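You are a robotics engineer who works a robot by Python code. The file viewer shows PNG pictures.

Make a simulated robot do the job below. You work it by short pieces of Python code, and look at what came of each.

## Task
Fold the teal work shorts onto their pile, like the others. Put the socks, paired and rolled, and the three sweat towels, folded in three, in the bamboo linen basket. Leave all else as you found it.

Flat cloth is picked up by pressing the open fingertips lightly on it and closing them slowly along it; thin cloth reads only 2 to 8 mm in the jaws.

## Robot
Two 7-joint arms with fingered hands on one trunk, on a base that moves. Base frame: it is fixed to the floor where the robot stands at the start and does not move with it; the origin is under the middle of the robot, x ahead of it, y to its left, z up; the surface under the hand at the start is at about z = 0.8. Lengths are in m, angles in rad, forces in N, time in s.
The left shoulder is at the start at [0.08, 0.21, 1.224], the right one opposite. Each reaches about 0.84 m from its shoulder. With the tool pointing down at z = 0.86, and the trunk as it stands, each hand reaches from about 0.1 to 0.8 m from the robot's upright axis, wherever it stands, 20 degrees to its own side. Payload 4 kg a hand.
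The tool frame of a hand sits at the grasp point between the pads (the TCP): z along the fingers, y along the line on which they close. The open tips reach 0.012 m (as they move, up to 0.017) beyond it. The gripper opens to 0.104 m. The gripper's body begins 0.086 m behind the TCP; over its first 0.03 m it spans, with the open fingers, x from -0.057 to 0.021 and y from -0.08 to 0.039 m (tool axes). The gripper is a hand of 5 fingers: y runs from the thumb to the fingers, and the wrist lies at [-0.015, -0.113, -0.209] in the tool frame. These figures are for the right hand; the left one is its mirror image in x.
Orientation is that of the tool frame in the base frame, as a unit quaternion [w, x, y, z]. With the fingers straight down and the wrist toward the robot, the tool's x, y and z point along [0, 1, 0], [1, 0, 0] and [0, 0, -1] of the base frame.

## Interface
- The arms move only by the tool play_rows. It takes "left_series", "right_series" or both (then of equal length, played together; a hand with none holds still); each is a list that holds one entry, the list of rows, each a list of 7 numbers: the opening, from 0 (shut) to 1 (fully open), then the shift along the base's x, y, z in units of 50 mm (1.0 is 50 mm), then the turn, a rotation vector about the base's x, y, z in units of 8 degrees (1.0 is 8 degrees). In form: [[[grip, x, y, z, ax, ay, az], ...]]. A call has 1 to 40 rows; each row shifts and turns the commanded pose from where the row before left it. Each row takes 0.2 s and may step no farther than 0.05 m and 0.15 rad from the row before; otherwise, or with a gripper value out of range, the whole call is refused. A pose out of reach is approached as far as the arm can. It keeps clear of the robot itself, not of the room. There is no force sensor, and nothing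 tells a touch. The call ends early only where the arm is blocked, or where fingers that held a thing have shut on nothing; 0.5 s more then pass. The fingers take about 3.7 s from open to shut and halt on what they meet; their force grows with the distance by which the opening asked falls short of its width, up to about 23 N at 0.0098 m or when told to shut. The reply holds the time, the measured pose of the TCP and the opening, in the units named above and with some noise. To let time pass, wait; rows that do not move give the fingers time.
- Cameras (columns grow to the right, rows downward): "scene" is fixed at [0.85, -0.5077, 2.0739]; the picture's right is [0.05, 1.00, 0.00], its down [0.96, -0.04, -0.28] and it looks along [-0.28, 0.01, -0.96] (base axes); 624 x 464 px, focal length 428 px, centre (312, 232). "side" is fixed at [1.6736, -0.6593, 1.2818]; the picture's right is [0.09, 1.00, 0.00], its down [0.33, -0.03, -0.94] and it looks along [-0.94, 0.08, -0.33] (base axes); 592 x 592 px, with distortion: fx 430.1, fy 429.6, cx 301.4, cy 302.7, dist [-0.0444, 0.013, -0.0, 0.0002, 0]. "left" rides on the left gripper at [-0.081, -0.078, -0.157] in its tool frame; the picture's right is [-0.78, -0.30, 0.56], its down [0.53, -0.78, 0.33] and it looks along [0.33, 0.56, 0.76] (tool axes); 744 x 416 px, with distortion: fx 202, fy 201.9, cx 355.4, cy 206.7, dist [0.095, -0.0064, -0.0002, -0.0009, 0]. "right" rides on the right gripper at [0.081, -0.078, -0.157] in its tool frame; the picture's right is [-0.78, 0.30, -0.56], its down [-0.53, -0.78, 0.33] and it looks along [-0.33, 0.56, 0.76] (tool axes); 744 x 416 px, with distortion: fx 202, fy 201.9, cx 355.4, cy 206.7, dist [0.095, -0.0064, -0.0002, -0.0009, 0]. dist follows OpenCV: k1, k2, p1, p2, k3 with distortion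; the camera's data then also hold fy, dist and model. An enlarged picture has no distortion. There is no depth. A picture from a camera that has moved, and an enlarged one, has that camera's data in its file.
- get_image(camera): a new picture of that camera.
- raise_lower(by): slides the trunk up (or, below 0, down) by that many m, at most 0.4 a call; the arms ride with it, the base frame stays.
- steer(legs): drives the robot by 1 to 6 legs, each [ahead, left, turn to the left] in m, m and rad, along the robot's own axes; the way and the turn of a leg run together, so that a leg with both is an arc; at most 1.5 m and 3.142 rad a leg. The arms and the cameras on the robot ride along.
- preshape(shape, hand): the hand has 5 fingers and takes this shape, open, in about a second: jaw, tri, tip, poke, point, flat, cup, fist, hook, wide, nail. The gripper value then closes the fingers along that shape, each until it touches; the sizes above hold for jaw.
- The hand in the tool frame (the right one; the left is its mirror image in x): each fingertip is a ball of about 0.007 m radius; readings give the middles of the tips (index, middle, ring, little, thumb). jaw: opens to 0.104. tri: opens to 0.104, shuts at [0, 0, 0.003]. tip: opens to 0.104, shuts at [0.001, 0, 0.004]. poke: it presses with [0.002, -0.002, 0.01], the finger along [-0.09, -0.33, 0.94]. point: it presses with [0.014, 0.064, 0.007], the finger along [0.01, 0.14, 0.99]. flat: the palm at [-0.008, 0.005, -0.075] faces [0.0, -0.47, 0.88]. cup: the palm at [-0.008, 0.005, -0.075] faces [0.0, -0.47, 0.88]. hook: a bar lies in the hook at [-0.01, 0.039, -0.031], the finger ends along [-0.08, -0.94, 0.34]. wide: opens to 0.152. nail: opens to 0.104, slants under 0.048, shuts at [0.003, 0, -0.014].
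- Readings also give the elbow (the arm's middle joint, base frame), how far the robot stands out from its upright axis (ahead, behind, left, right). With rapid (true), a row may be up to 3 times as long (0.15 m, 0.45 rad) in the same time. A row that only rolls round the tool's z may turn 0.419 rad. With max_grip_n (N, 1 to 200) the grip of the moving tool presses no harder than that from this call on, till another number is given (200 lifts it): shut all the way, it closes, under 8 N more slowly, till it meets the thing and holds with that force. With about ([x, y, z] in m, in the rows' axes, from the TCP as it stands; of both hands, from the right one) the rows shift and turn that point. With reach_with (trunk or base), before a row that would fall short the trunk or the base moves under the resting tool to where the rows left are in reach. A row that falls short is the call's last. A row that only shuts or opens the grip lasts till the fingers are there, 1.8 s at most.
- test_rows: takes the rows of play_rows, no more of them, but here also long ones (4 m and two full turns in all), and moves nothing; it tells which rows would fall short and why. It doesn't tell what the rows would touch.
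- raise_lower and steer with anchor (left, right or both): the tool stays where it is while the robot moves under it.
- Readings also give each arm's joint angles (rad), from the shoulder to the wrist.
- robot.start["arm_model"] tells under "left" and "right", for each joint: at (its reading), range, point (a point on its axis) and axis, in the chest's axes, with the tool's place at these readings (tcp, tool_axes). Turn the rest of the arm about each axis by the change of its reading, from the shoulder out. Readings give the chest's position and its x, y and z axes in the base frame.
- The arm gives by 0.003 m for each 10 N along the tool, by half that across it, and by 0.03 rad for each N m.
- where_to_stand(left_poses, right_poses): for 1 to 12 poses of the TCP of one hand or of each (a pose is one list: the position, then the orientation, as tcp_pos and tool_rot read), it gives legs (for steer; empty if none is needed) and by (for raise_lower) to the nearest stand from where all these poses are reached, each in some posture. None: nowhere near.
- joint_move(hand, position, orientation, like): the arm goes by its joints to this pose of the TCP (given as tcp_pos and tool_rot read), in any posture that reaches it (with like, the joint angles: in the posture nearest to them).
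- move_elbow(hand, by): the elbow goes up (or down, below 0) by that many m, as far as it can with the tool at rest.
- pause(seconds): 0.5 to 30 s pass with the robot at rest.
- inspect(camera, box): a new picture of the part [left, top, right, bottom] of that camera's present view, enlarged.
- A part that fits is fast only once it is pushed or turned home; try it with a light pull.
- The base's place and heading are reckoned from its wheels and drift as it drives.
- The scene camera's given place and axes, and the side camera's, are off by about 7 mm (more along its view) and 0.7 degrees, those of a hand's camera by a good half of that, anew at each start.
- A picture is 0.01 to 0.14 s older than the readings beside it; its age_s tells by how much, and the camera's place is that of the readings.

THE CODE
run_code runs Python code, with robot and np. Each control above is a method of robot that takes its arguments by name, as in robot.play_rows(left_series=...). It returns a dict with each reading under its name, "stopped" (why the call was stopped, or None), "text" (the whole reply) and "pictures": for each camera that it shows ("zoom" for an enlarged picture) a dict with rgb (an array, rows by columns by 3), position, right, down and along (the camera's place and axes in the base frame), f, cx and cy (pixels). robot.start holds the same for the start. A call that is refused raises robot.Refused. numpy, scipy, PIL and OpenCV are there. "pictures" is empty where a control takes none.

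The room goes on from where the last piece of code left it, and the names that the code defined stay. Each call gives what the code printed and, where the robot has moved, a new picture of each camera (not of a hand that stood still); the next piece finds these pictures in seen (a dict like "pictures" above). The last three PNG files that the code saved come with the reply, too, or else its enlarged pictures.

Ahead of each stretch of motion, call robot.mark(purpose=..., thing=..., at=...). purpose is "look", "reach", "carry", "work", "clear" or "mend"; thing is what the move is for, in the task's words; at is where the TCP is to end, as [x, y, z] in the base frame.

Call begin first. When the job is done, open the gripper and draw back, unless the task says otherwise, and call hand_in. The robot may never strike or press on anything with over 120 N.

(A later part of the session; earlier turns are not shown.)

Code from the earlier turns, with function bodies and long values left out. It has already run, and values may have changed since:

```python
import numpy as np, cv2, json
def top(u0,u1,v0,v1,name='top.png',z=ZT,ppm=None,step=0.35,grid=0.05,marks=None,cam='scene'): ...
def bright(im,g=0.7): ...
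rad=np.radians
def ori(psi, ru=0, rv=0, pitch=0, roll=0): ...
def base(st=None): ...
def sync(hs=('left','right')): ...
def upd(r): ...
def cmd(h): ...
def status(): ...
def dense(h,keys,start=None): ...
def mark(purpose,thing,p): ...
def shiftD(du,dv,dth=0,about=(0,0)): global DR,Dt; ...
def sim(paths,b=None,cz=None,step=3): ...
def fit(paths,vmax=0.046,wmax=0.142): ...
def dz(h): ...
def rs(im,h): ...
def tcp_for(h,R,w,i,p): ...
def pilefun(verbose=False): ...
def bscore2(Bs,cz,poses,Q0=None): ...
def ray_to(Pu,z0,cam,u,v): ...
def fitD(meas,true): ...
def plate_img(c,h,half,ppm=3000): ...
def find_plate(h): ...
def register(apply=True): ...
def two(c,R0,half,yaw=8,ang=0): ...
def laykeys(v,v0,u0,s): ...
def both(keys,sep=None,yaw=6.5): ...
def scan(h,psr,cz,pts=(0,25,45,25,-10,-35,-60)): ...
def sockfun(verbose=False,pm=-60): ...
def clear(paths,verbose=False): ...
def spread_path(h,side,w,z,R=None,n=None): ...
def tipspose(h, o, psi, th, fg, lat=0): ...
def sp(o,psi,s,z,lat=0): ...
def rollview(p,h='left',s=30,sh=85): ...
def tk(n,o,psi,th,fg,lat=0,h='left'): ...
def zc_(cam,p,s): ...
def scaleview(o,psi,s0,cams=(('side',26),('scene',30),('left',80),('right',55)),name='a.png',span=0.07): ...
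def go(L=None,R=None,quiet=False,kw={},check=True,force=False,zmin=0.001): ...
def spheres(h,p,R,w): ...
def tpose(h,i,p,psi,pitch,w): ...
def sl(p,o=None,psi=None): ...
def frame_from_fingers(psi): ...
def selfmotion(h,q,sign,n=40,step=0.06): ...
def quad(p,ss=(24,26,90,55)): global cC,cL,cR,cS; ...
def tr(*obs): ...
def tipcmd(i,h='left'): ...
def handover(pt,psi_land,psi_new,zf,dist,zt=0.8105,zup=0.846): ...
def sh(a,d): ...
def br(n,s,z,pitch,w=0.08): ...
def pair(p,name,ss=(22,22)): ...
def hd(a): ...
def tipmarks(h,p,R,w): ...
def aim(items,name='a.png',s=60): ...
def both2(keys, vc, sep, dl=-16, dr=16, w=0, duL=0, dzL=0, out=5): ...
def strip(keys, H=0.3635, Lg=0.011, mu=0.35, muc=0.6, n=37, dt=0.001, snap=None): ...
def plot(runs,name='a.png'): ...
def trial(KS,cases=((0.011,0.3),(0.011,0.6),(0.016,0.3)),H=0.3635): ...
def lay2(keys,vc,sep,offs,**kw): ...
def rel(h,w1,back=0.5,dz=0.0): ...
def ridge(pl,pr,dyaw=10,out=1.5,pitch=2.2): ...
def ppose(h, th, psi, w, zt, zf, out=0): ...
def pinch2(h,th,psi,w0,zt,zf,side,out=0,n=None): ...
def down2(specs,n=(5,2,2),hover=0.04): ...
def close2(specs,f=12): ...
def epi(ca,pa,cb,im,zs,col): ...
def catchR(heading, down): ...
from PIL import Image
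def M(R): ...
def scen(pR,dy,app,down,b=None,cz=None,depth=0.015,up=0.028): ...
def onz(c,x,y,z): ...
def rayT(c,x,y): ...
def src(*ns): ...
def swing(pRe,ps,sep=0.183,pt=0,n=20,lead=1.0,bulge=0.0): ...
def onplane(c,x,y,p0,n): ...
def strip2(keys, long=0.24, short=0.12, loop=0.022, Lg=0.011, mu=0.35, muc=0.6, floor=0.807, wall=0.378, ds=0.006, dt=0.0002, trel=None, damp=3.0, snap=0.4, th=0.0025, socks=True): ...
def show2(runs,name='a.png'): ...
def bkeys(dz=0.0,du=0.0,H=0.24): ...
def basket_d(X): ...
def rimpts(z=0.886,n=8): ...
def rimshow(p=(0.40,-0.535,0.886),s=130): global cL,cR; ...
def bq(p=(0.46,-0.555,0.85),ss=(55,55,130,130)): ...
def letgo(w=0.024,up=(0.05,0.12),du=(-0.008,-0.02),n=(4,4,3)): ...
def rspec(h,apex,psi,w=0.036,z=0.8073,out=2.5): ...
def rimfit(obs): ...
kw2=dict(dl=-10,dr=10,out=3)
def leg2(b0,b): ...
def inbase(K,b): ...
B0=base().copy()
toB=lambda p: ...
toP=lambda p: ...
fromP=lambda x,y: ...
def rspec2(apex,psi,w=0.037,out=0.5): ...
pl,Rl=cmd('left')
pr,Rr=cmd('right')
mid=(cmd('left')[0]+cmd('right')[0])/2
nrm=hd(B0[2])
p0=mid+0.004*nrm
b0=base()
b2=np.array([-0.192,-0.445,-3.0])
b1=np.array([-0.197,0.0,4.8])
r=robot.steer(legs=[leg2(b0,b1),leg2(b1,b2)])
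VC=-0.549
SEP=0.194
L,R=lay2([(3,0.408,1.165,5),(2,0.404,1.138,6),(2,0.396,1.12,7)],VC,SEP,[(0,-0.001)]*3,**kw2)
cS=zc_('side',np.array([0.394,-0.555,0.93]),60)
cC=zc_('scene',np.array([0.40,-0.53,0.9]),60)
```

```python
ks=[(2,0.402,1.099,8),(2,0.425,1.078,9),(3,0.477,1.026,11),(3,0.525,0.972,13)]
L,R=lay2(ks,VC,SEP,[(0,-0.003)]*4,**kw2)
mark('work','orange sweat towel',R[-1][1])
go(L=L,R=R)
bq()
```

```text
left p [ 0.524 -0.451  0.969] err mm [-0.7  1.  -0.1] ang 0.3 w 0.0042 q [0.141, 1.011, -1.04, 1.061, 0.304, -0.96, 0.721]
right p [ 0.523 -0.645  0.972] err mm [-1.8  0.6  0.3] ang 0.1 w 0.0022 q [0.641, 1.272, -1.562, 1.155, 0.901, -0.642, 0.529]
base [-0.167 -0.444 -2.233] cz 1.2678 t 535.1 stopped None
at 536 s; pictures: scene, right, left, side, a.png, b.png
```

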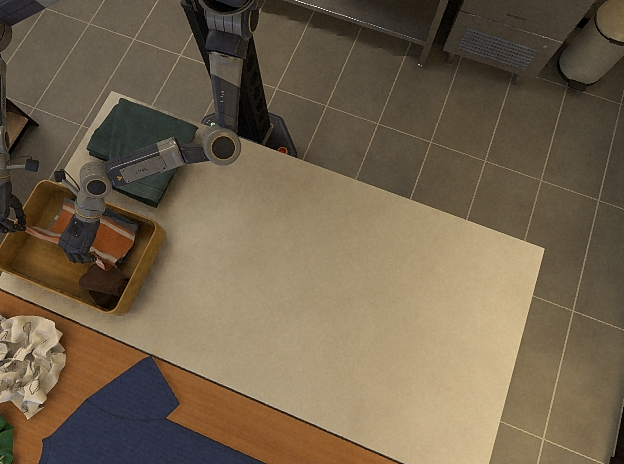

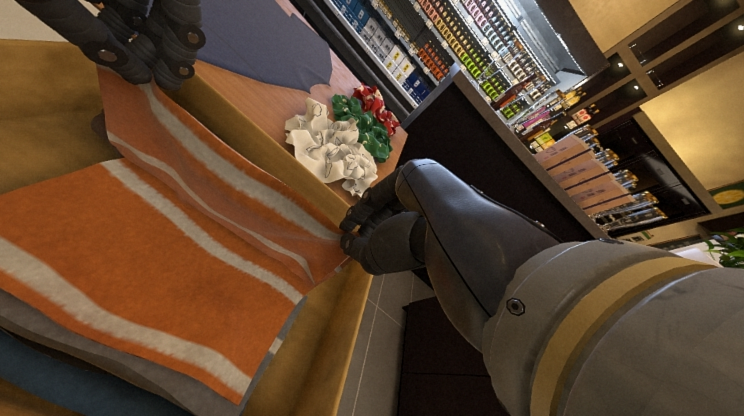

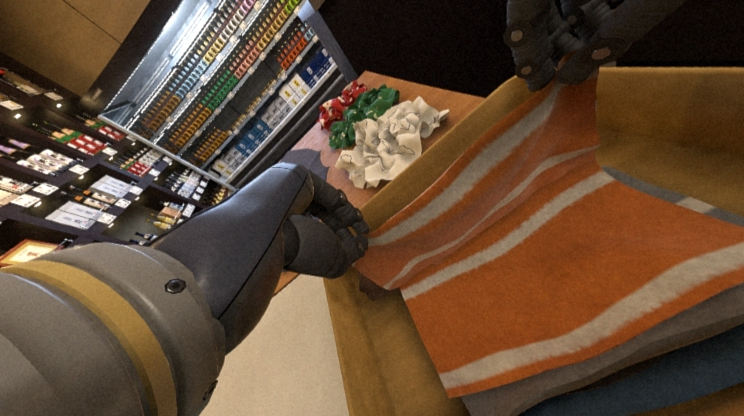

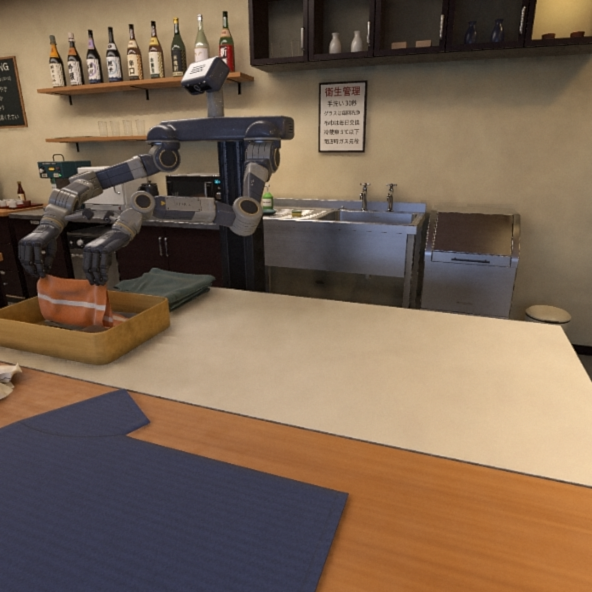

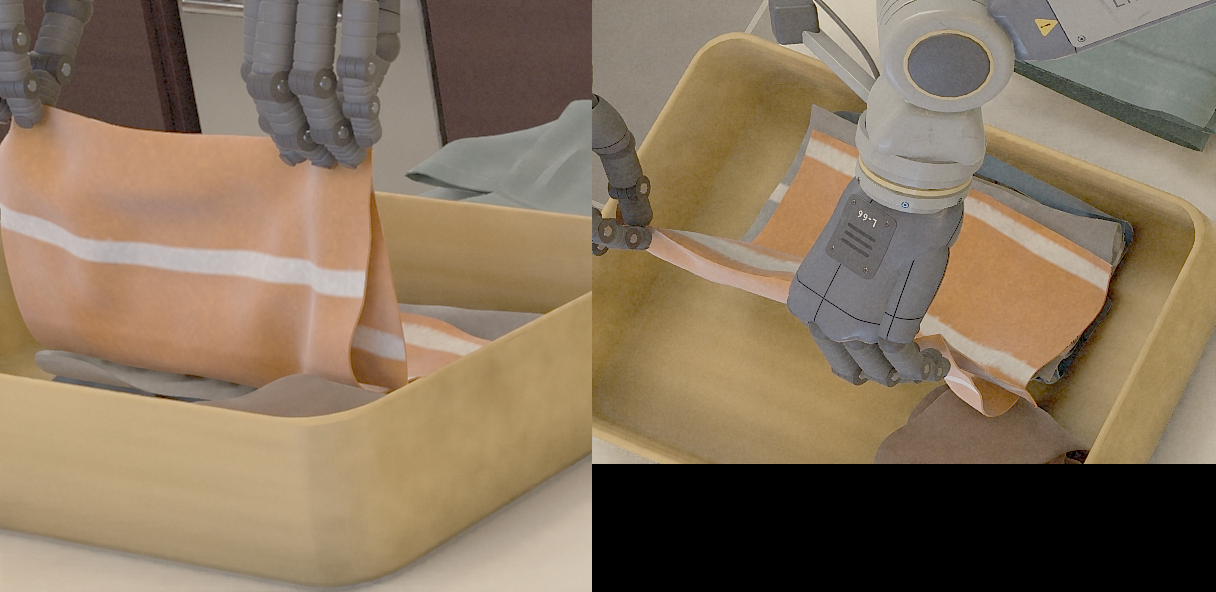

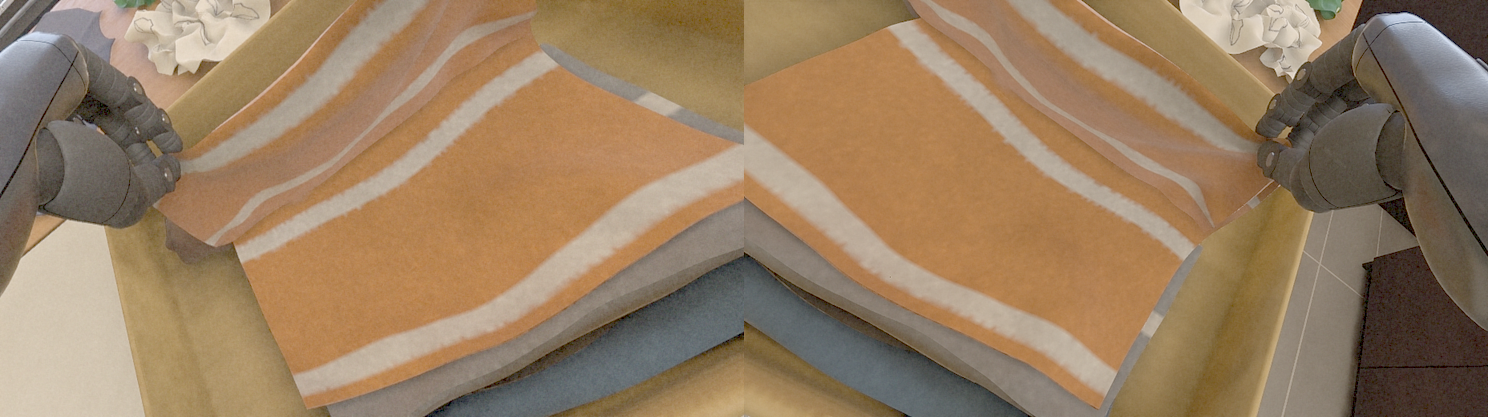

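```python
ks=[(2,0.515,0.953,11),(2,0.485,0.93,8),(2,0.452,0.903,4),(3,0.422,0.876,1)]
L,R=lay2(ks,VC,SEP,[(0,-0.003),(0,-0.003),(0,-0.004),(0,-0.005)],**kw2)
P=fit({'left':dense('left',L),'right':dense('right',R)});print(np.round(clear(P)[2],3))
mark('work','orange sweat towel',R[-1][1])
go(L=L,R=R)
bq((0.45,-0.555,0.84),ss=(55,55,150,150))
```

```text
[0.089 0.081 0.071 0.06  0.049 0.041 0.035 0.025 0.015]
left p [ 0.422 -0.452  0.871] err mm [-0.3  0.5 -0.3] ang 0.3 w 0.0042 q [0.23, 0.768, -1.122, 1.237, 0.269, -1.065, 0.766]
right p [ 0.42  -0.644  0.876] err mm [-1.6  1.7  0.2] ang 0.4 w 0.0022 q [0.796, 1.122, -1.705, 1.34, 0.833, -0.738, 0.6]
base [-0.167 -0.444 -2.233] cz 1.2683 t 537.8 stopped None
at 538 s; pictures: scene, right, left, side, a.png, b.png
```

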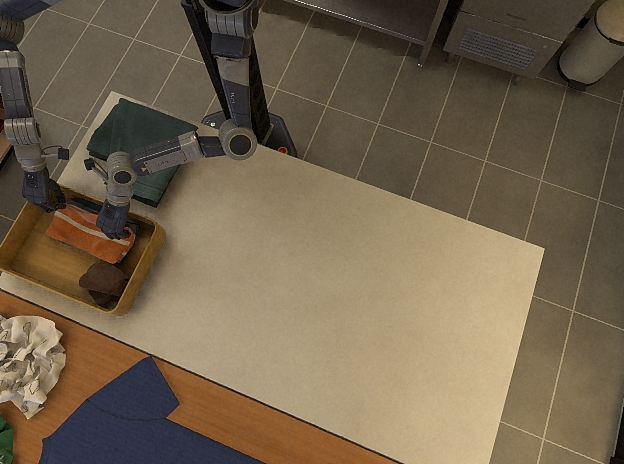

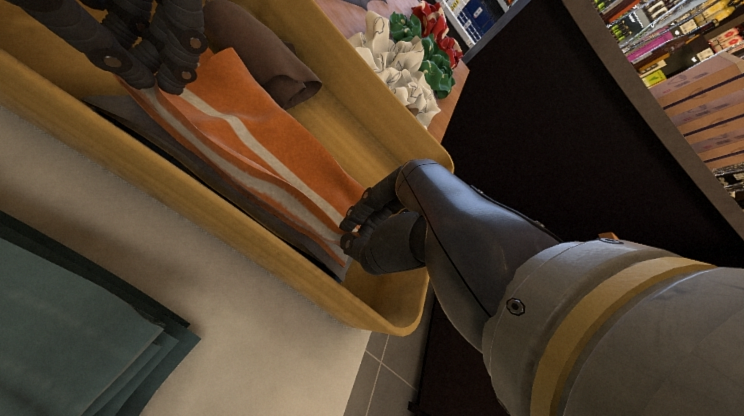

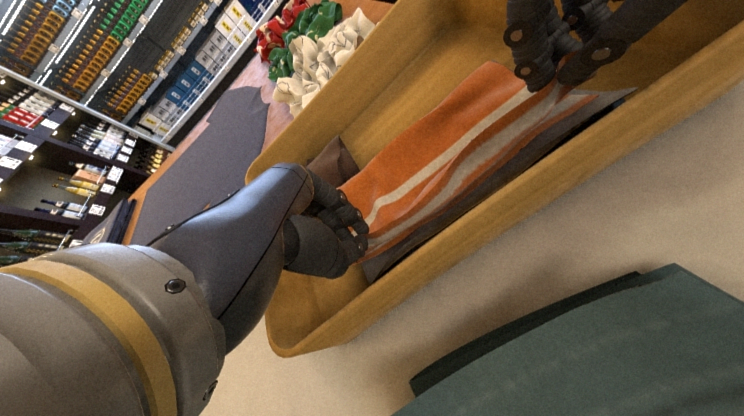

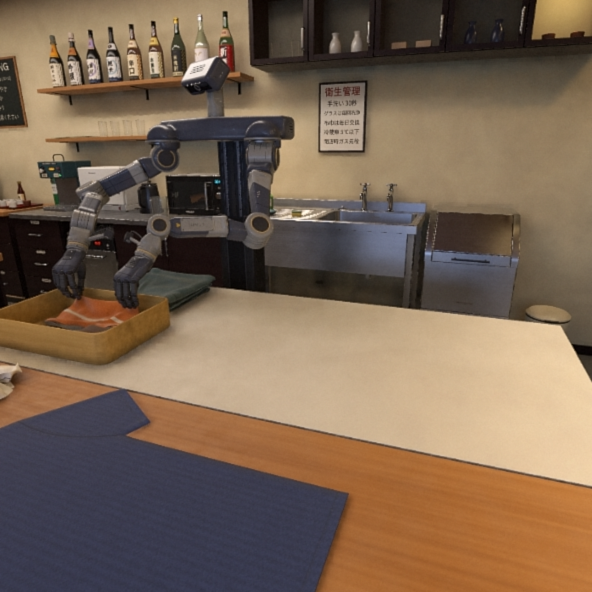

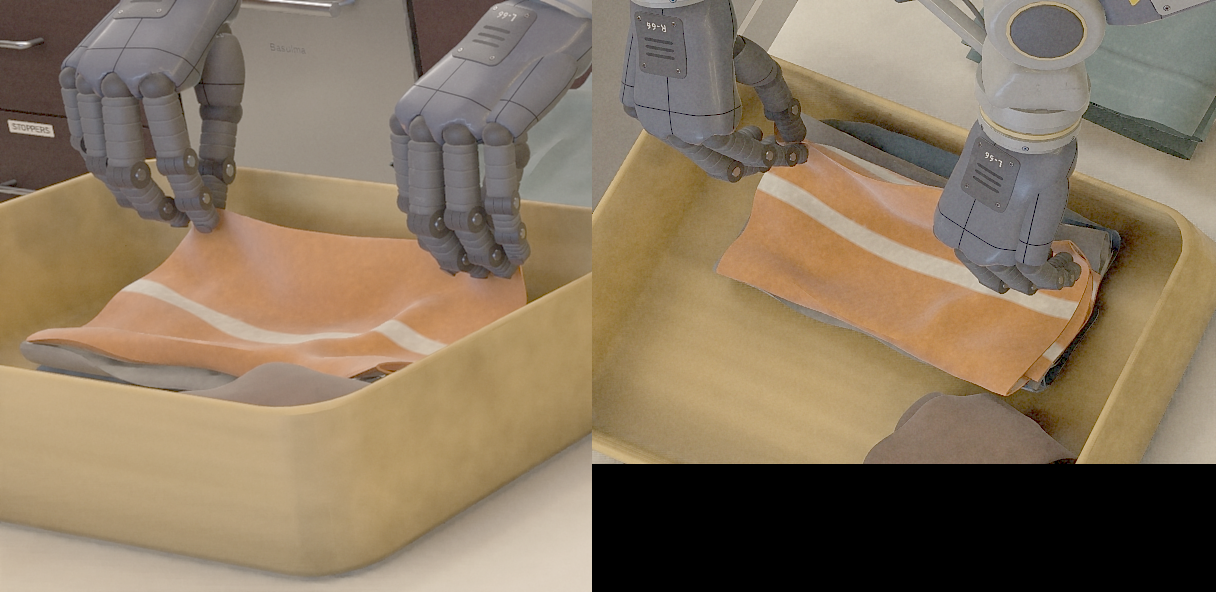

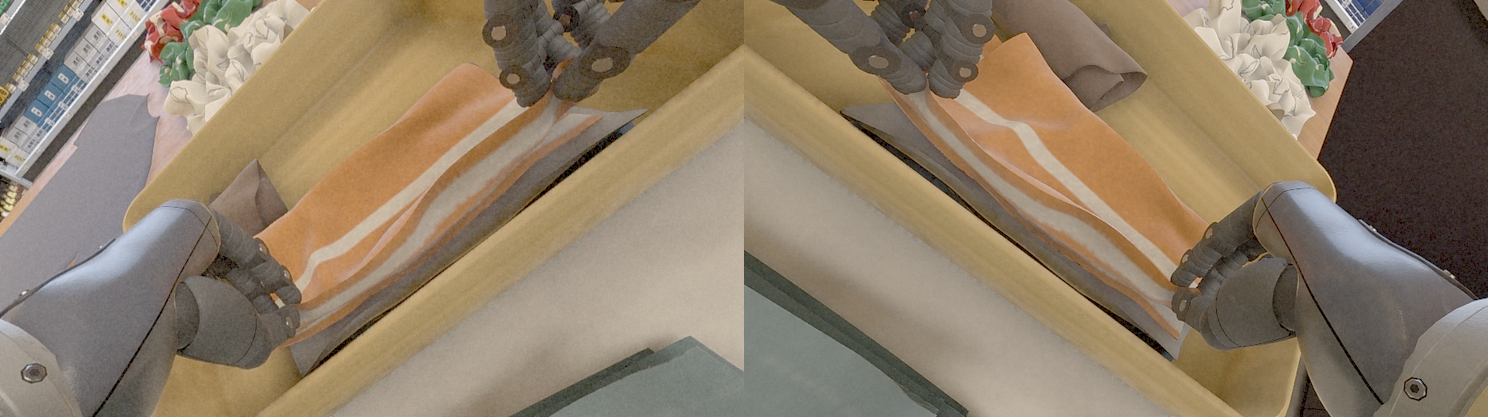

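```python
K=letgo(up=(0.045,0.10));P=fit({h:dense(h,K[h]) for h in K});print(np.round(clear(P)[2],3))
mark('clear','orange sweat towel',K['right'][-1][1])
go(L=K['left'],R=K['right'])
bq((0.45,-0.555,0.835),ss=(45,50,130,130))
top(0.35,0.66,-0.73,-0.33,name='c.png',z=0.84,grid=0.02)
```

```text
[0.015 0.014 0.013 0.012 0.012 0.015 0.019 0.02  0.027 0.038 0.055 0.075]
left p [ 0.408 -0.453  0.971] err mm [-0.2  0.6 -0. ] ang 0.2 w 0.0321 q [0.237, 0.89, -1.054, 1.452, 0.365, -1.349, 0.757]
right p [ 0.407 -0.644  0.977] err mm [-1.1  0.8  0.8] ang 0.2 w 0.0325 q [0.853, 1.29, -1.59, 1.553, 0.96, -0.948, 0.623]
base [-0.167 -0.444 -2.233] cz 1.2683 t 541.2 stopped None
at 541 s; pictures: scene, right, left, side, a.png, b.png, c.png
```

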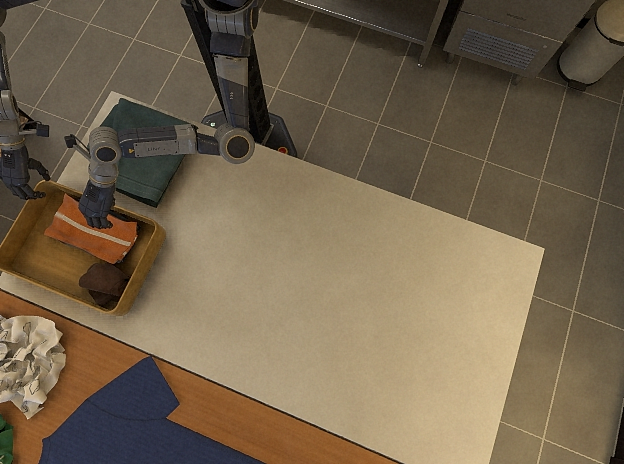

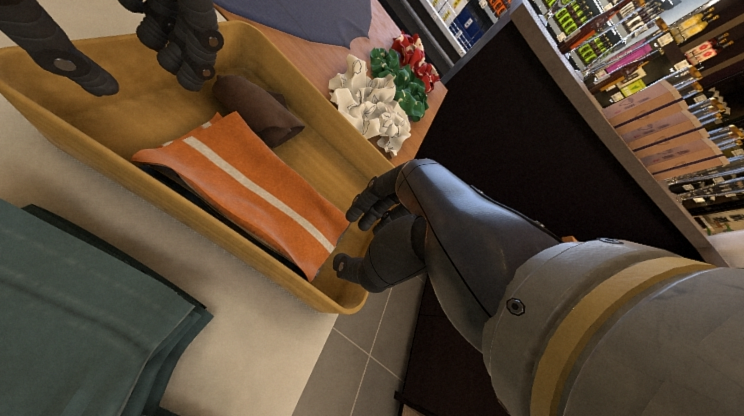

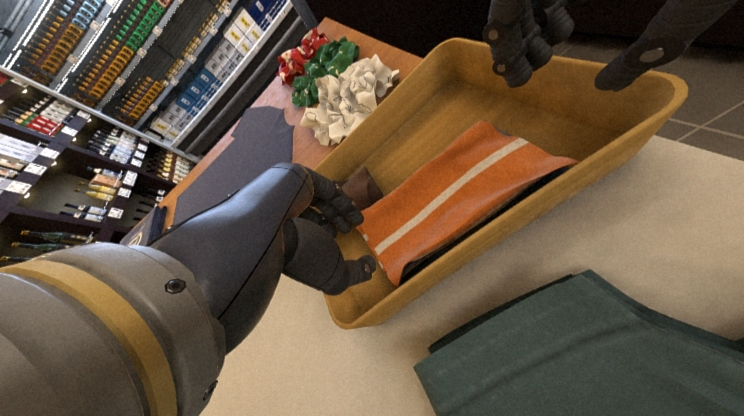

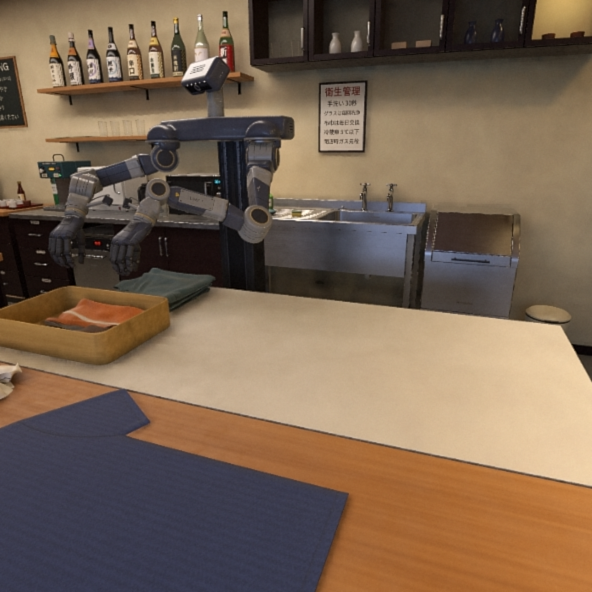

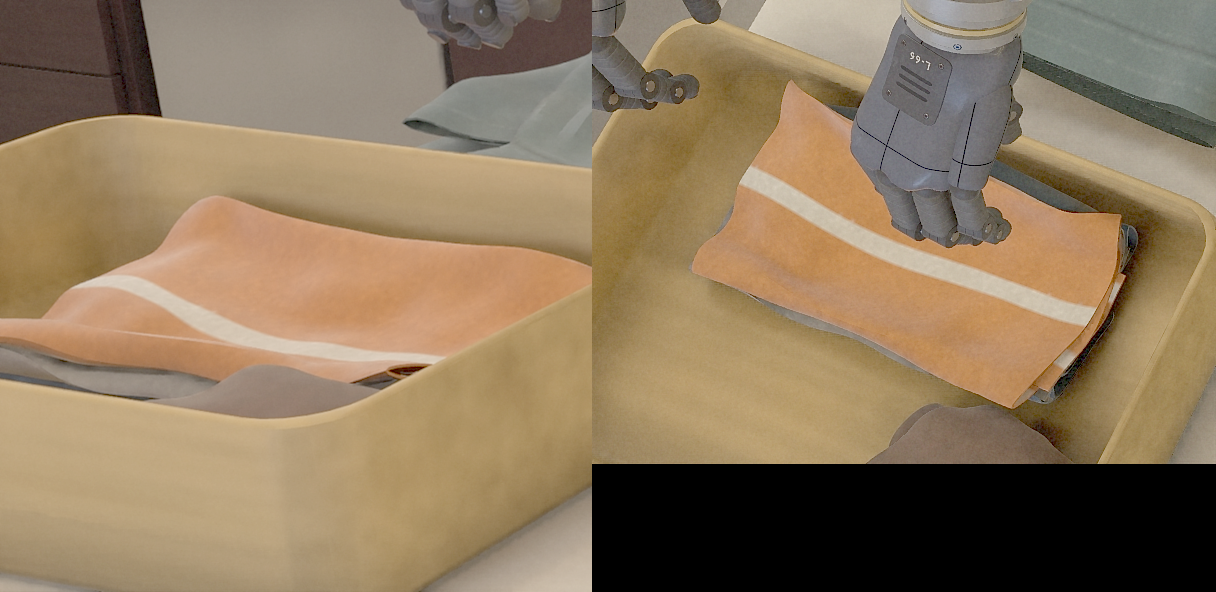

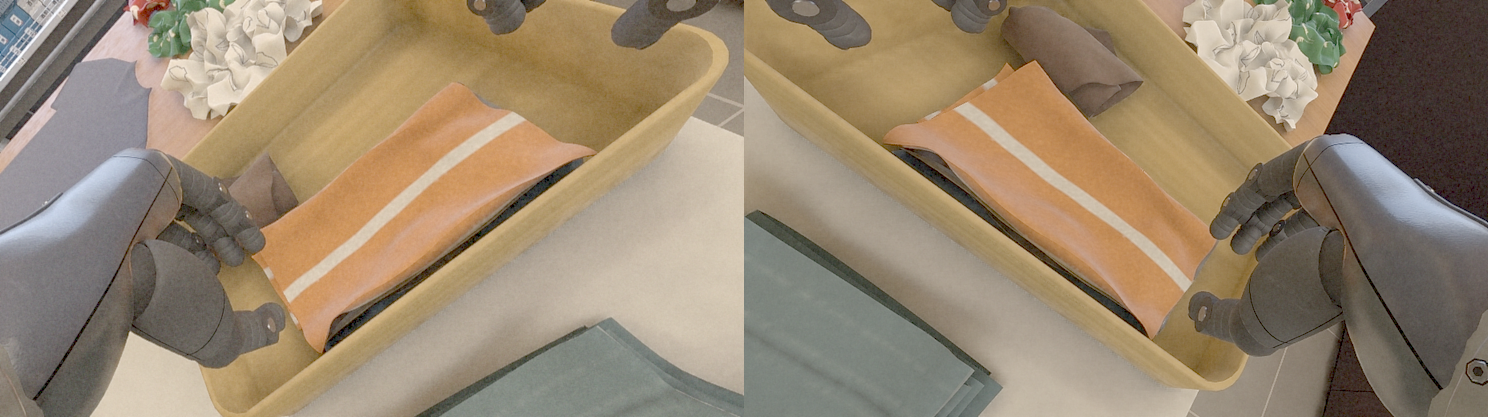

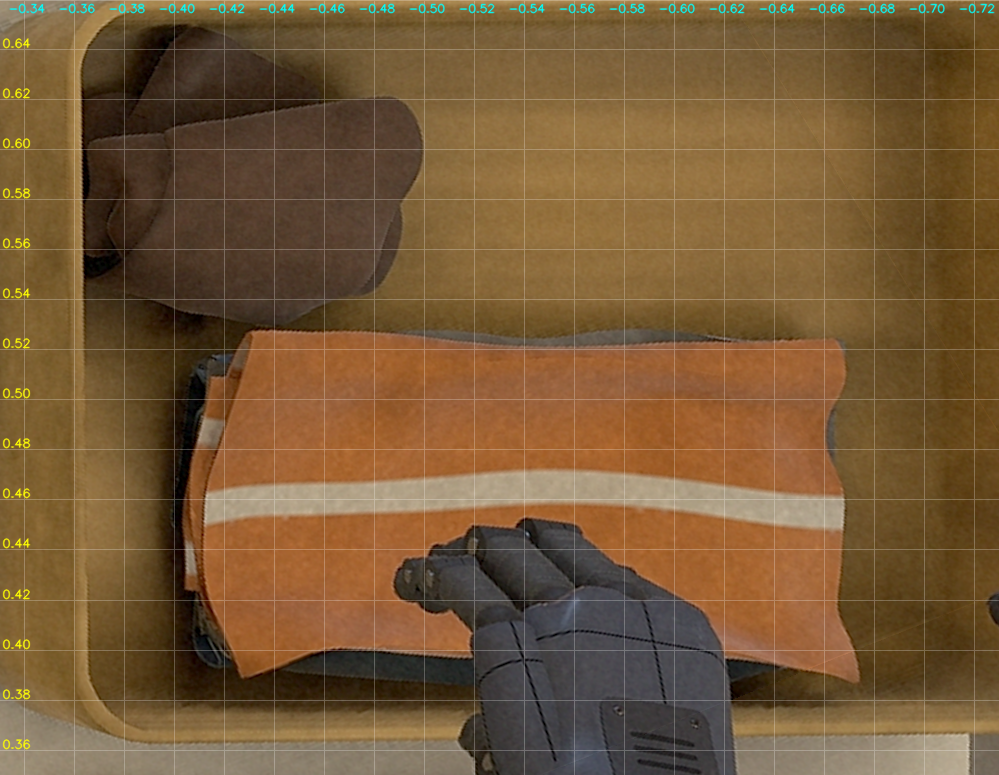

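```python
Lk=[(14,[0.27,-0.25,1.08],ori(-12,ru=-3,pitch=12),0.10)];Rk=[(14,[0.26,-0.68,1.08],ori(8,ru=3,pitch=12),0.10)]
P=fit({'left':dense('left',Lk),'right':dense('right',Rk)});print([x.min().round(3) for x in clear(P)]);sim(P,step=7)
mark('clear','orange sweat towel',Rk[-1][1])
go(L=Lk,R=Rk)
robot.pause(seconds=2.0)
top(-0.02,0.72,-0.77,-0.28,name='a.png',z=0.835,grid=0.05)
a=zc_('side',np.array([0.33,-0.53,0.84]),62);b=zc_('left',np.array([0.35,-0.52,0.84]),150);c=zc_('right',np.array([0.52,-0.47,0.83]),45);d=zc_('left',np.array([0.56,-0.44,0.83]),40)
Image.fromarray(np.hstack([bright(a['rgb'],.6),rs(bright(b['rgb'],.6),592)])).save('b.png')
Image.fromarray(np.hstack([bright(c['rgb'],.5),bright(d['rgb'],.5)])).save('c.png')
```

```text
[np.float64(0.046), np.float64(0.183), np.float64(0.082)]
6 {'left': (0.0, 0.52, 5.0, 1.96, 1.05), 'right': (0.0, 0.63, 3.0, 1.93, 1.16), 'gap': 0.15}
13 {'left': (0.0, 0.26, 3.0, 2.3, 1.05), 'right': (0.0, 0.3, 3.0, 2.26, 1.16), 'gap': 0.273}
left p [ 0.269 -0.251  1.081] err mm [-0.8 -0.5  0.7] ang 0.1 w 0.0965 q [1.136, 0.649, -1.035, 2.307, 0.649, -1.606, 0.309]
right p [ 0.259 -0.679  1.08 ] err mm [-1.3  0.7  0.3] ang 0.2 w 0.0946 q [1.438, 1.368, -1.517, 2.271, 0.932, -1.037, 0.768]
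base [-0.167 -0.444 -2.233] cz 1.2679 t 545.1 stopped None
at 547 s; pictures: scene, right, left, side, a.png, b.png, c.png
```

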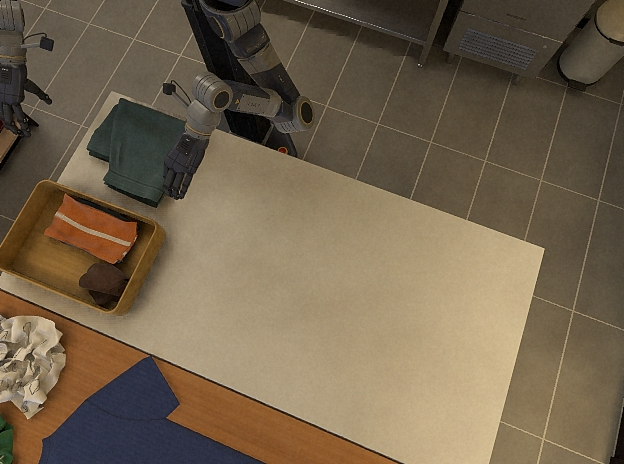

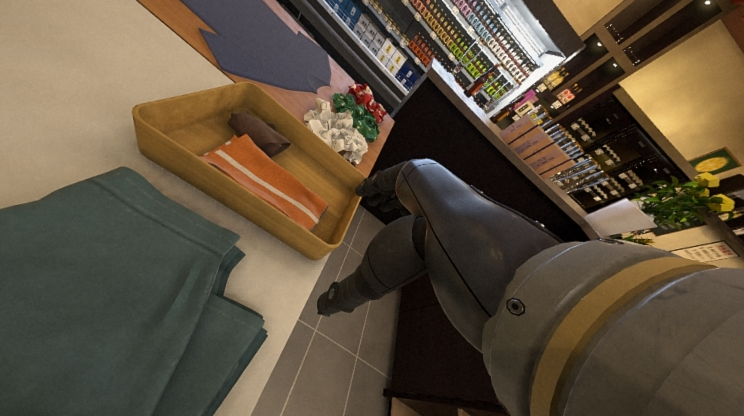

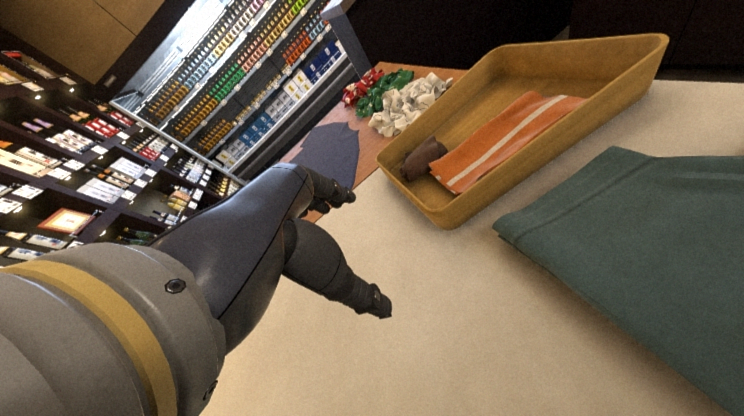

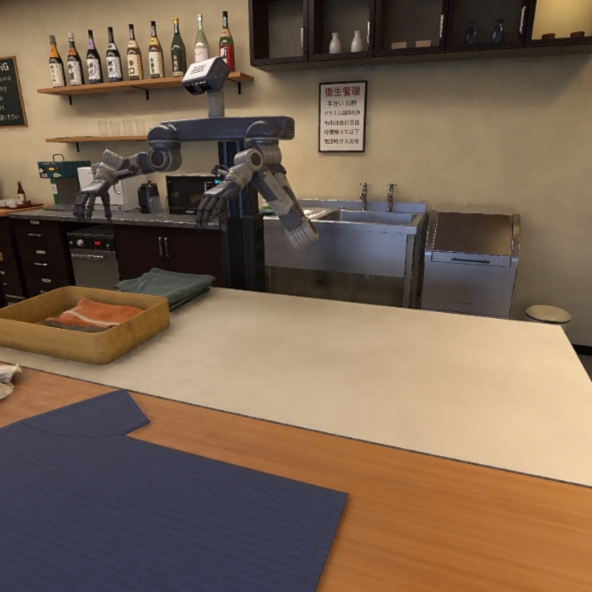

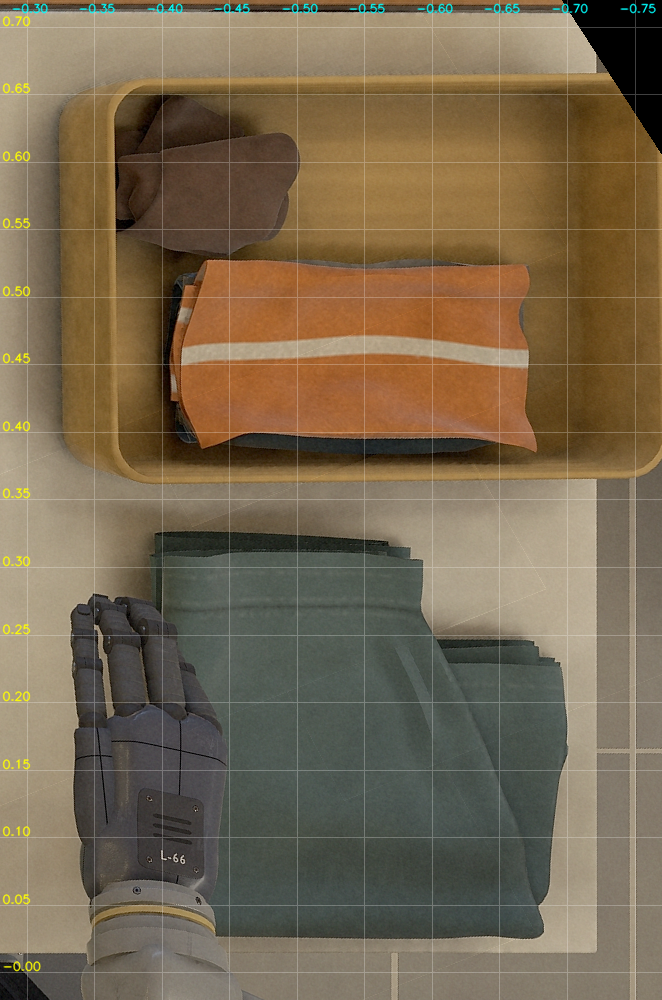

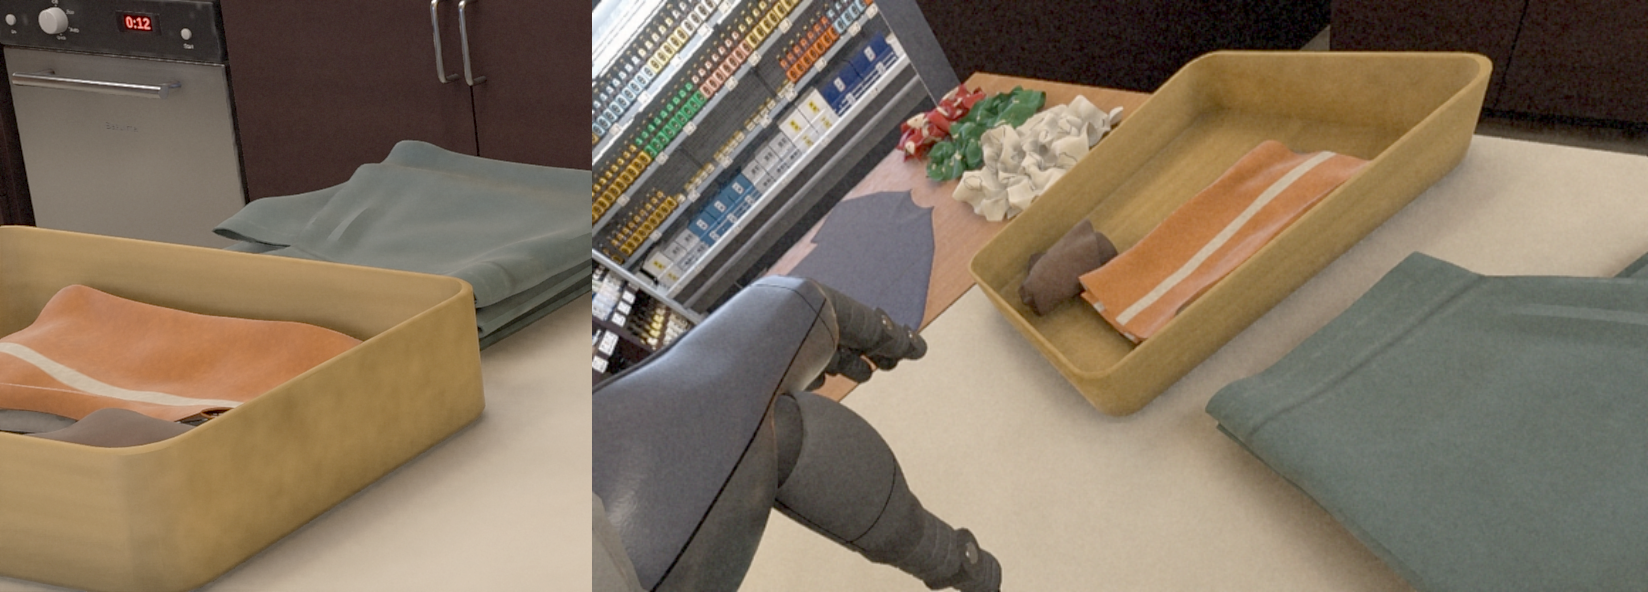

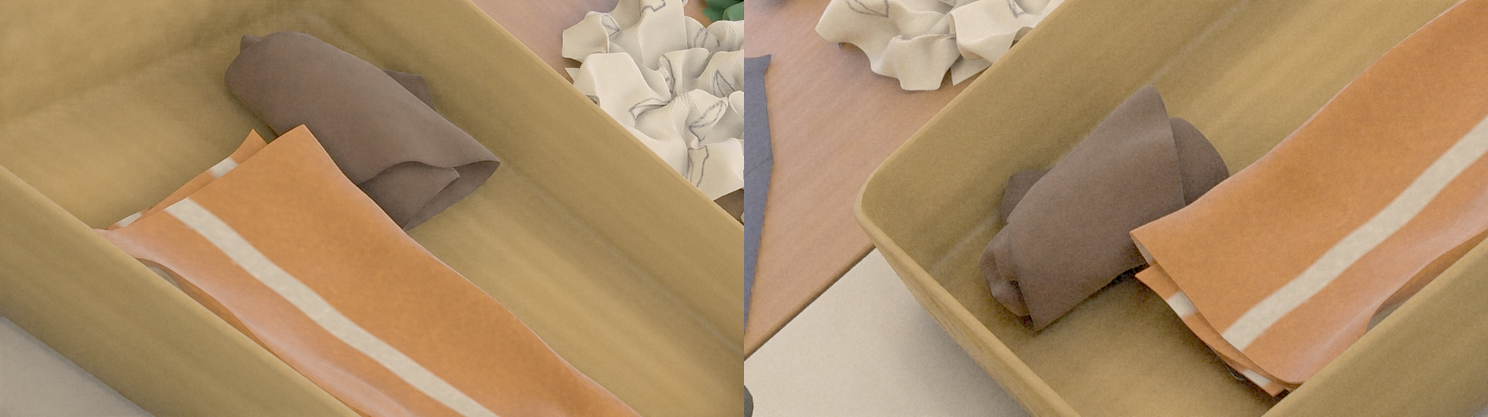

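```python
s0=robot.start['pictures'];n1=robot.get_image(camera='scene')['pictures']['scene']['rgb'];n2=robot.get_image(camera='side')['pictures']['side']['rgb']
Image.fromarray(np.hstack([bright(s0['scene']['rgb'],.7),bright(n1,.7)])).resize((1872,696)).save('a.png')
Image.fromarray(np.hstack([bright(s0['side']['rgb'],.7),bright(n2,.7)])).resize((1776,888)).save('b.png')
```

```text
at 547 s; pictures: a.png, b.png
```

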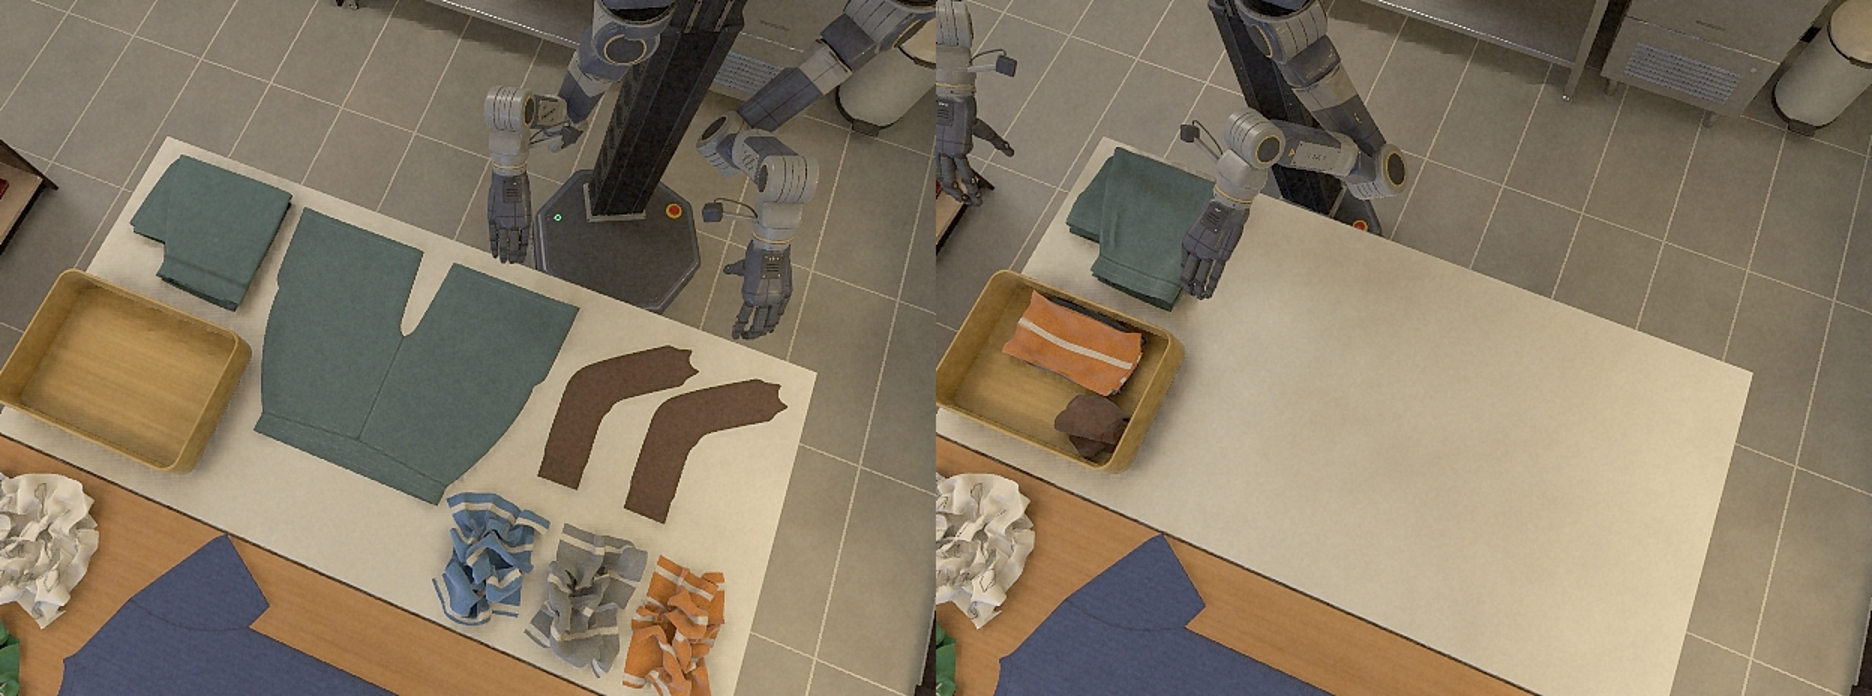

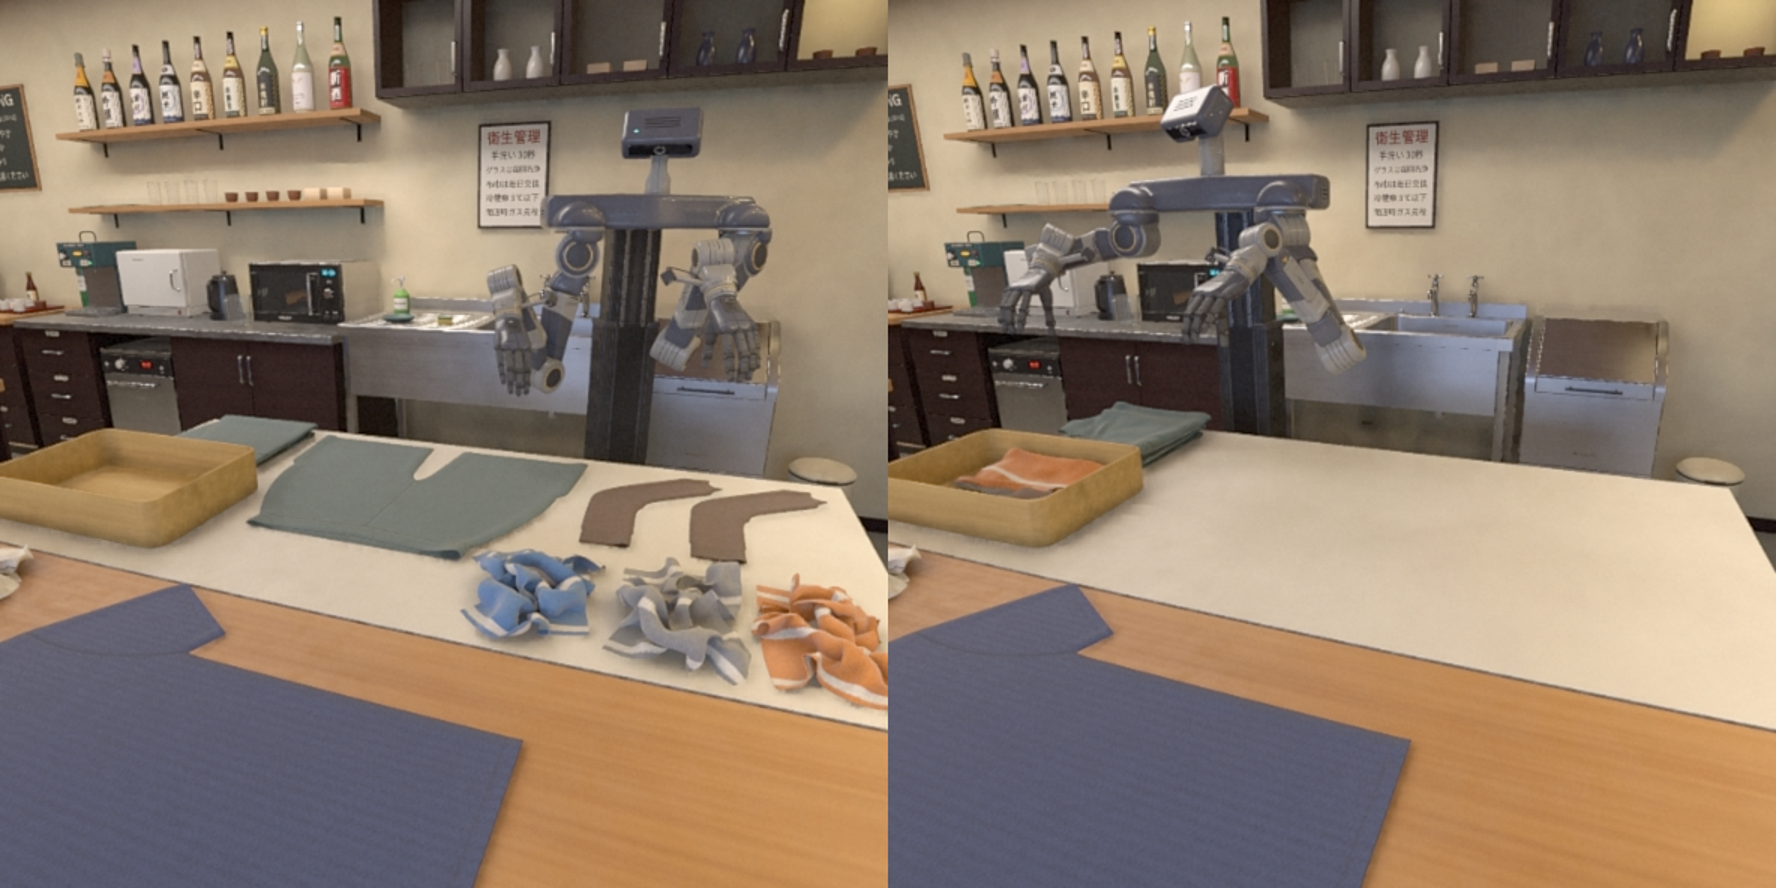

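Request:
hand_in()

```text
Handed in.
```

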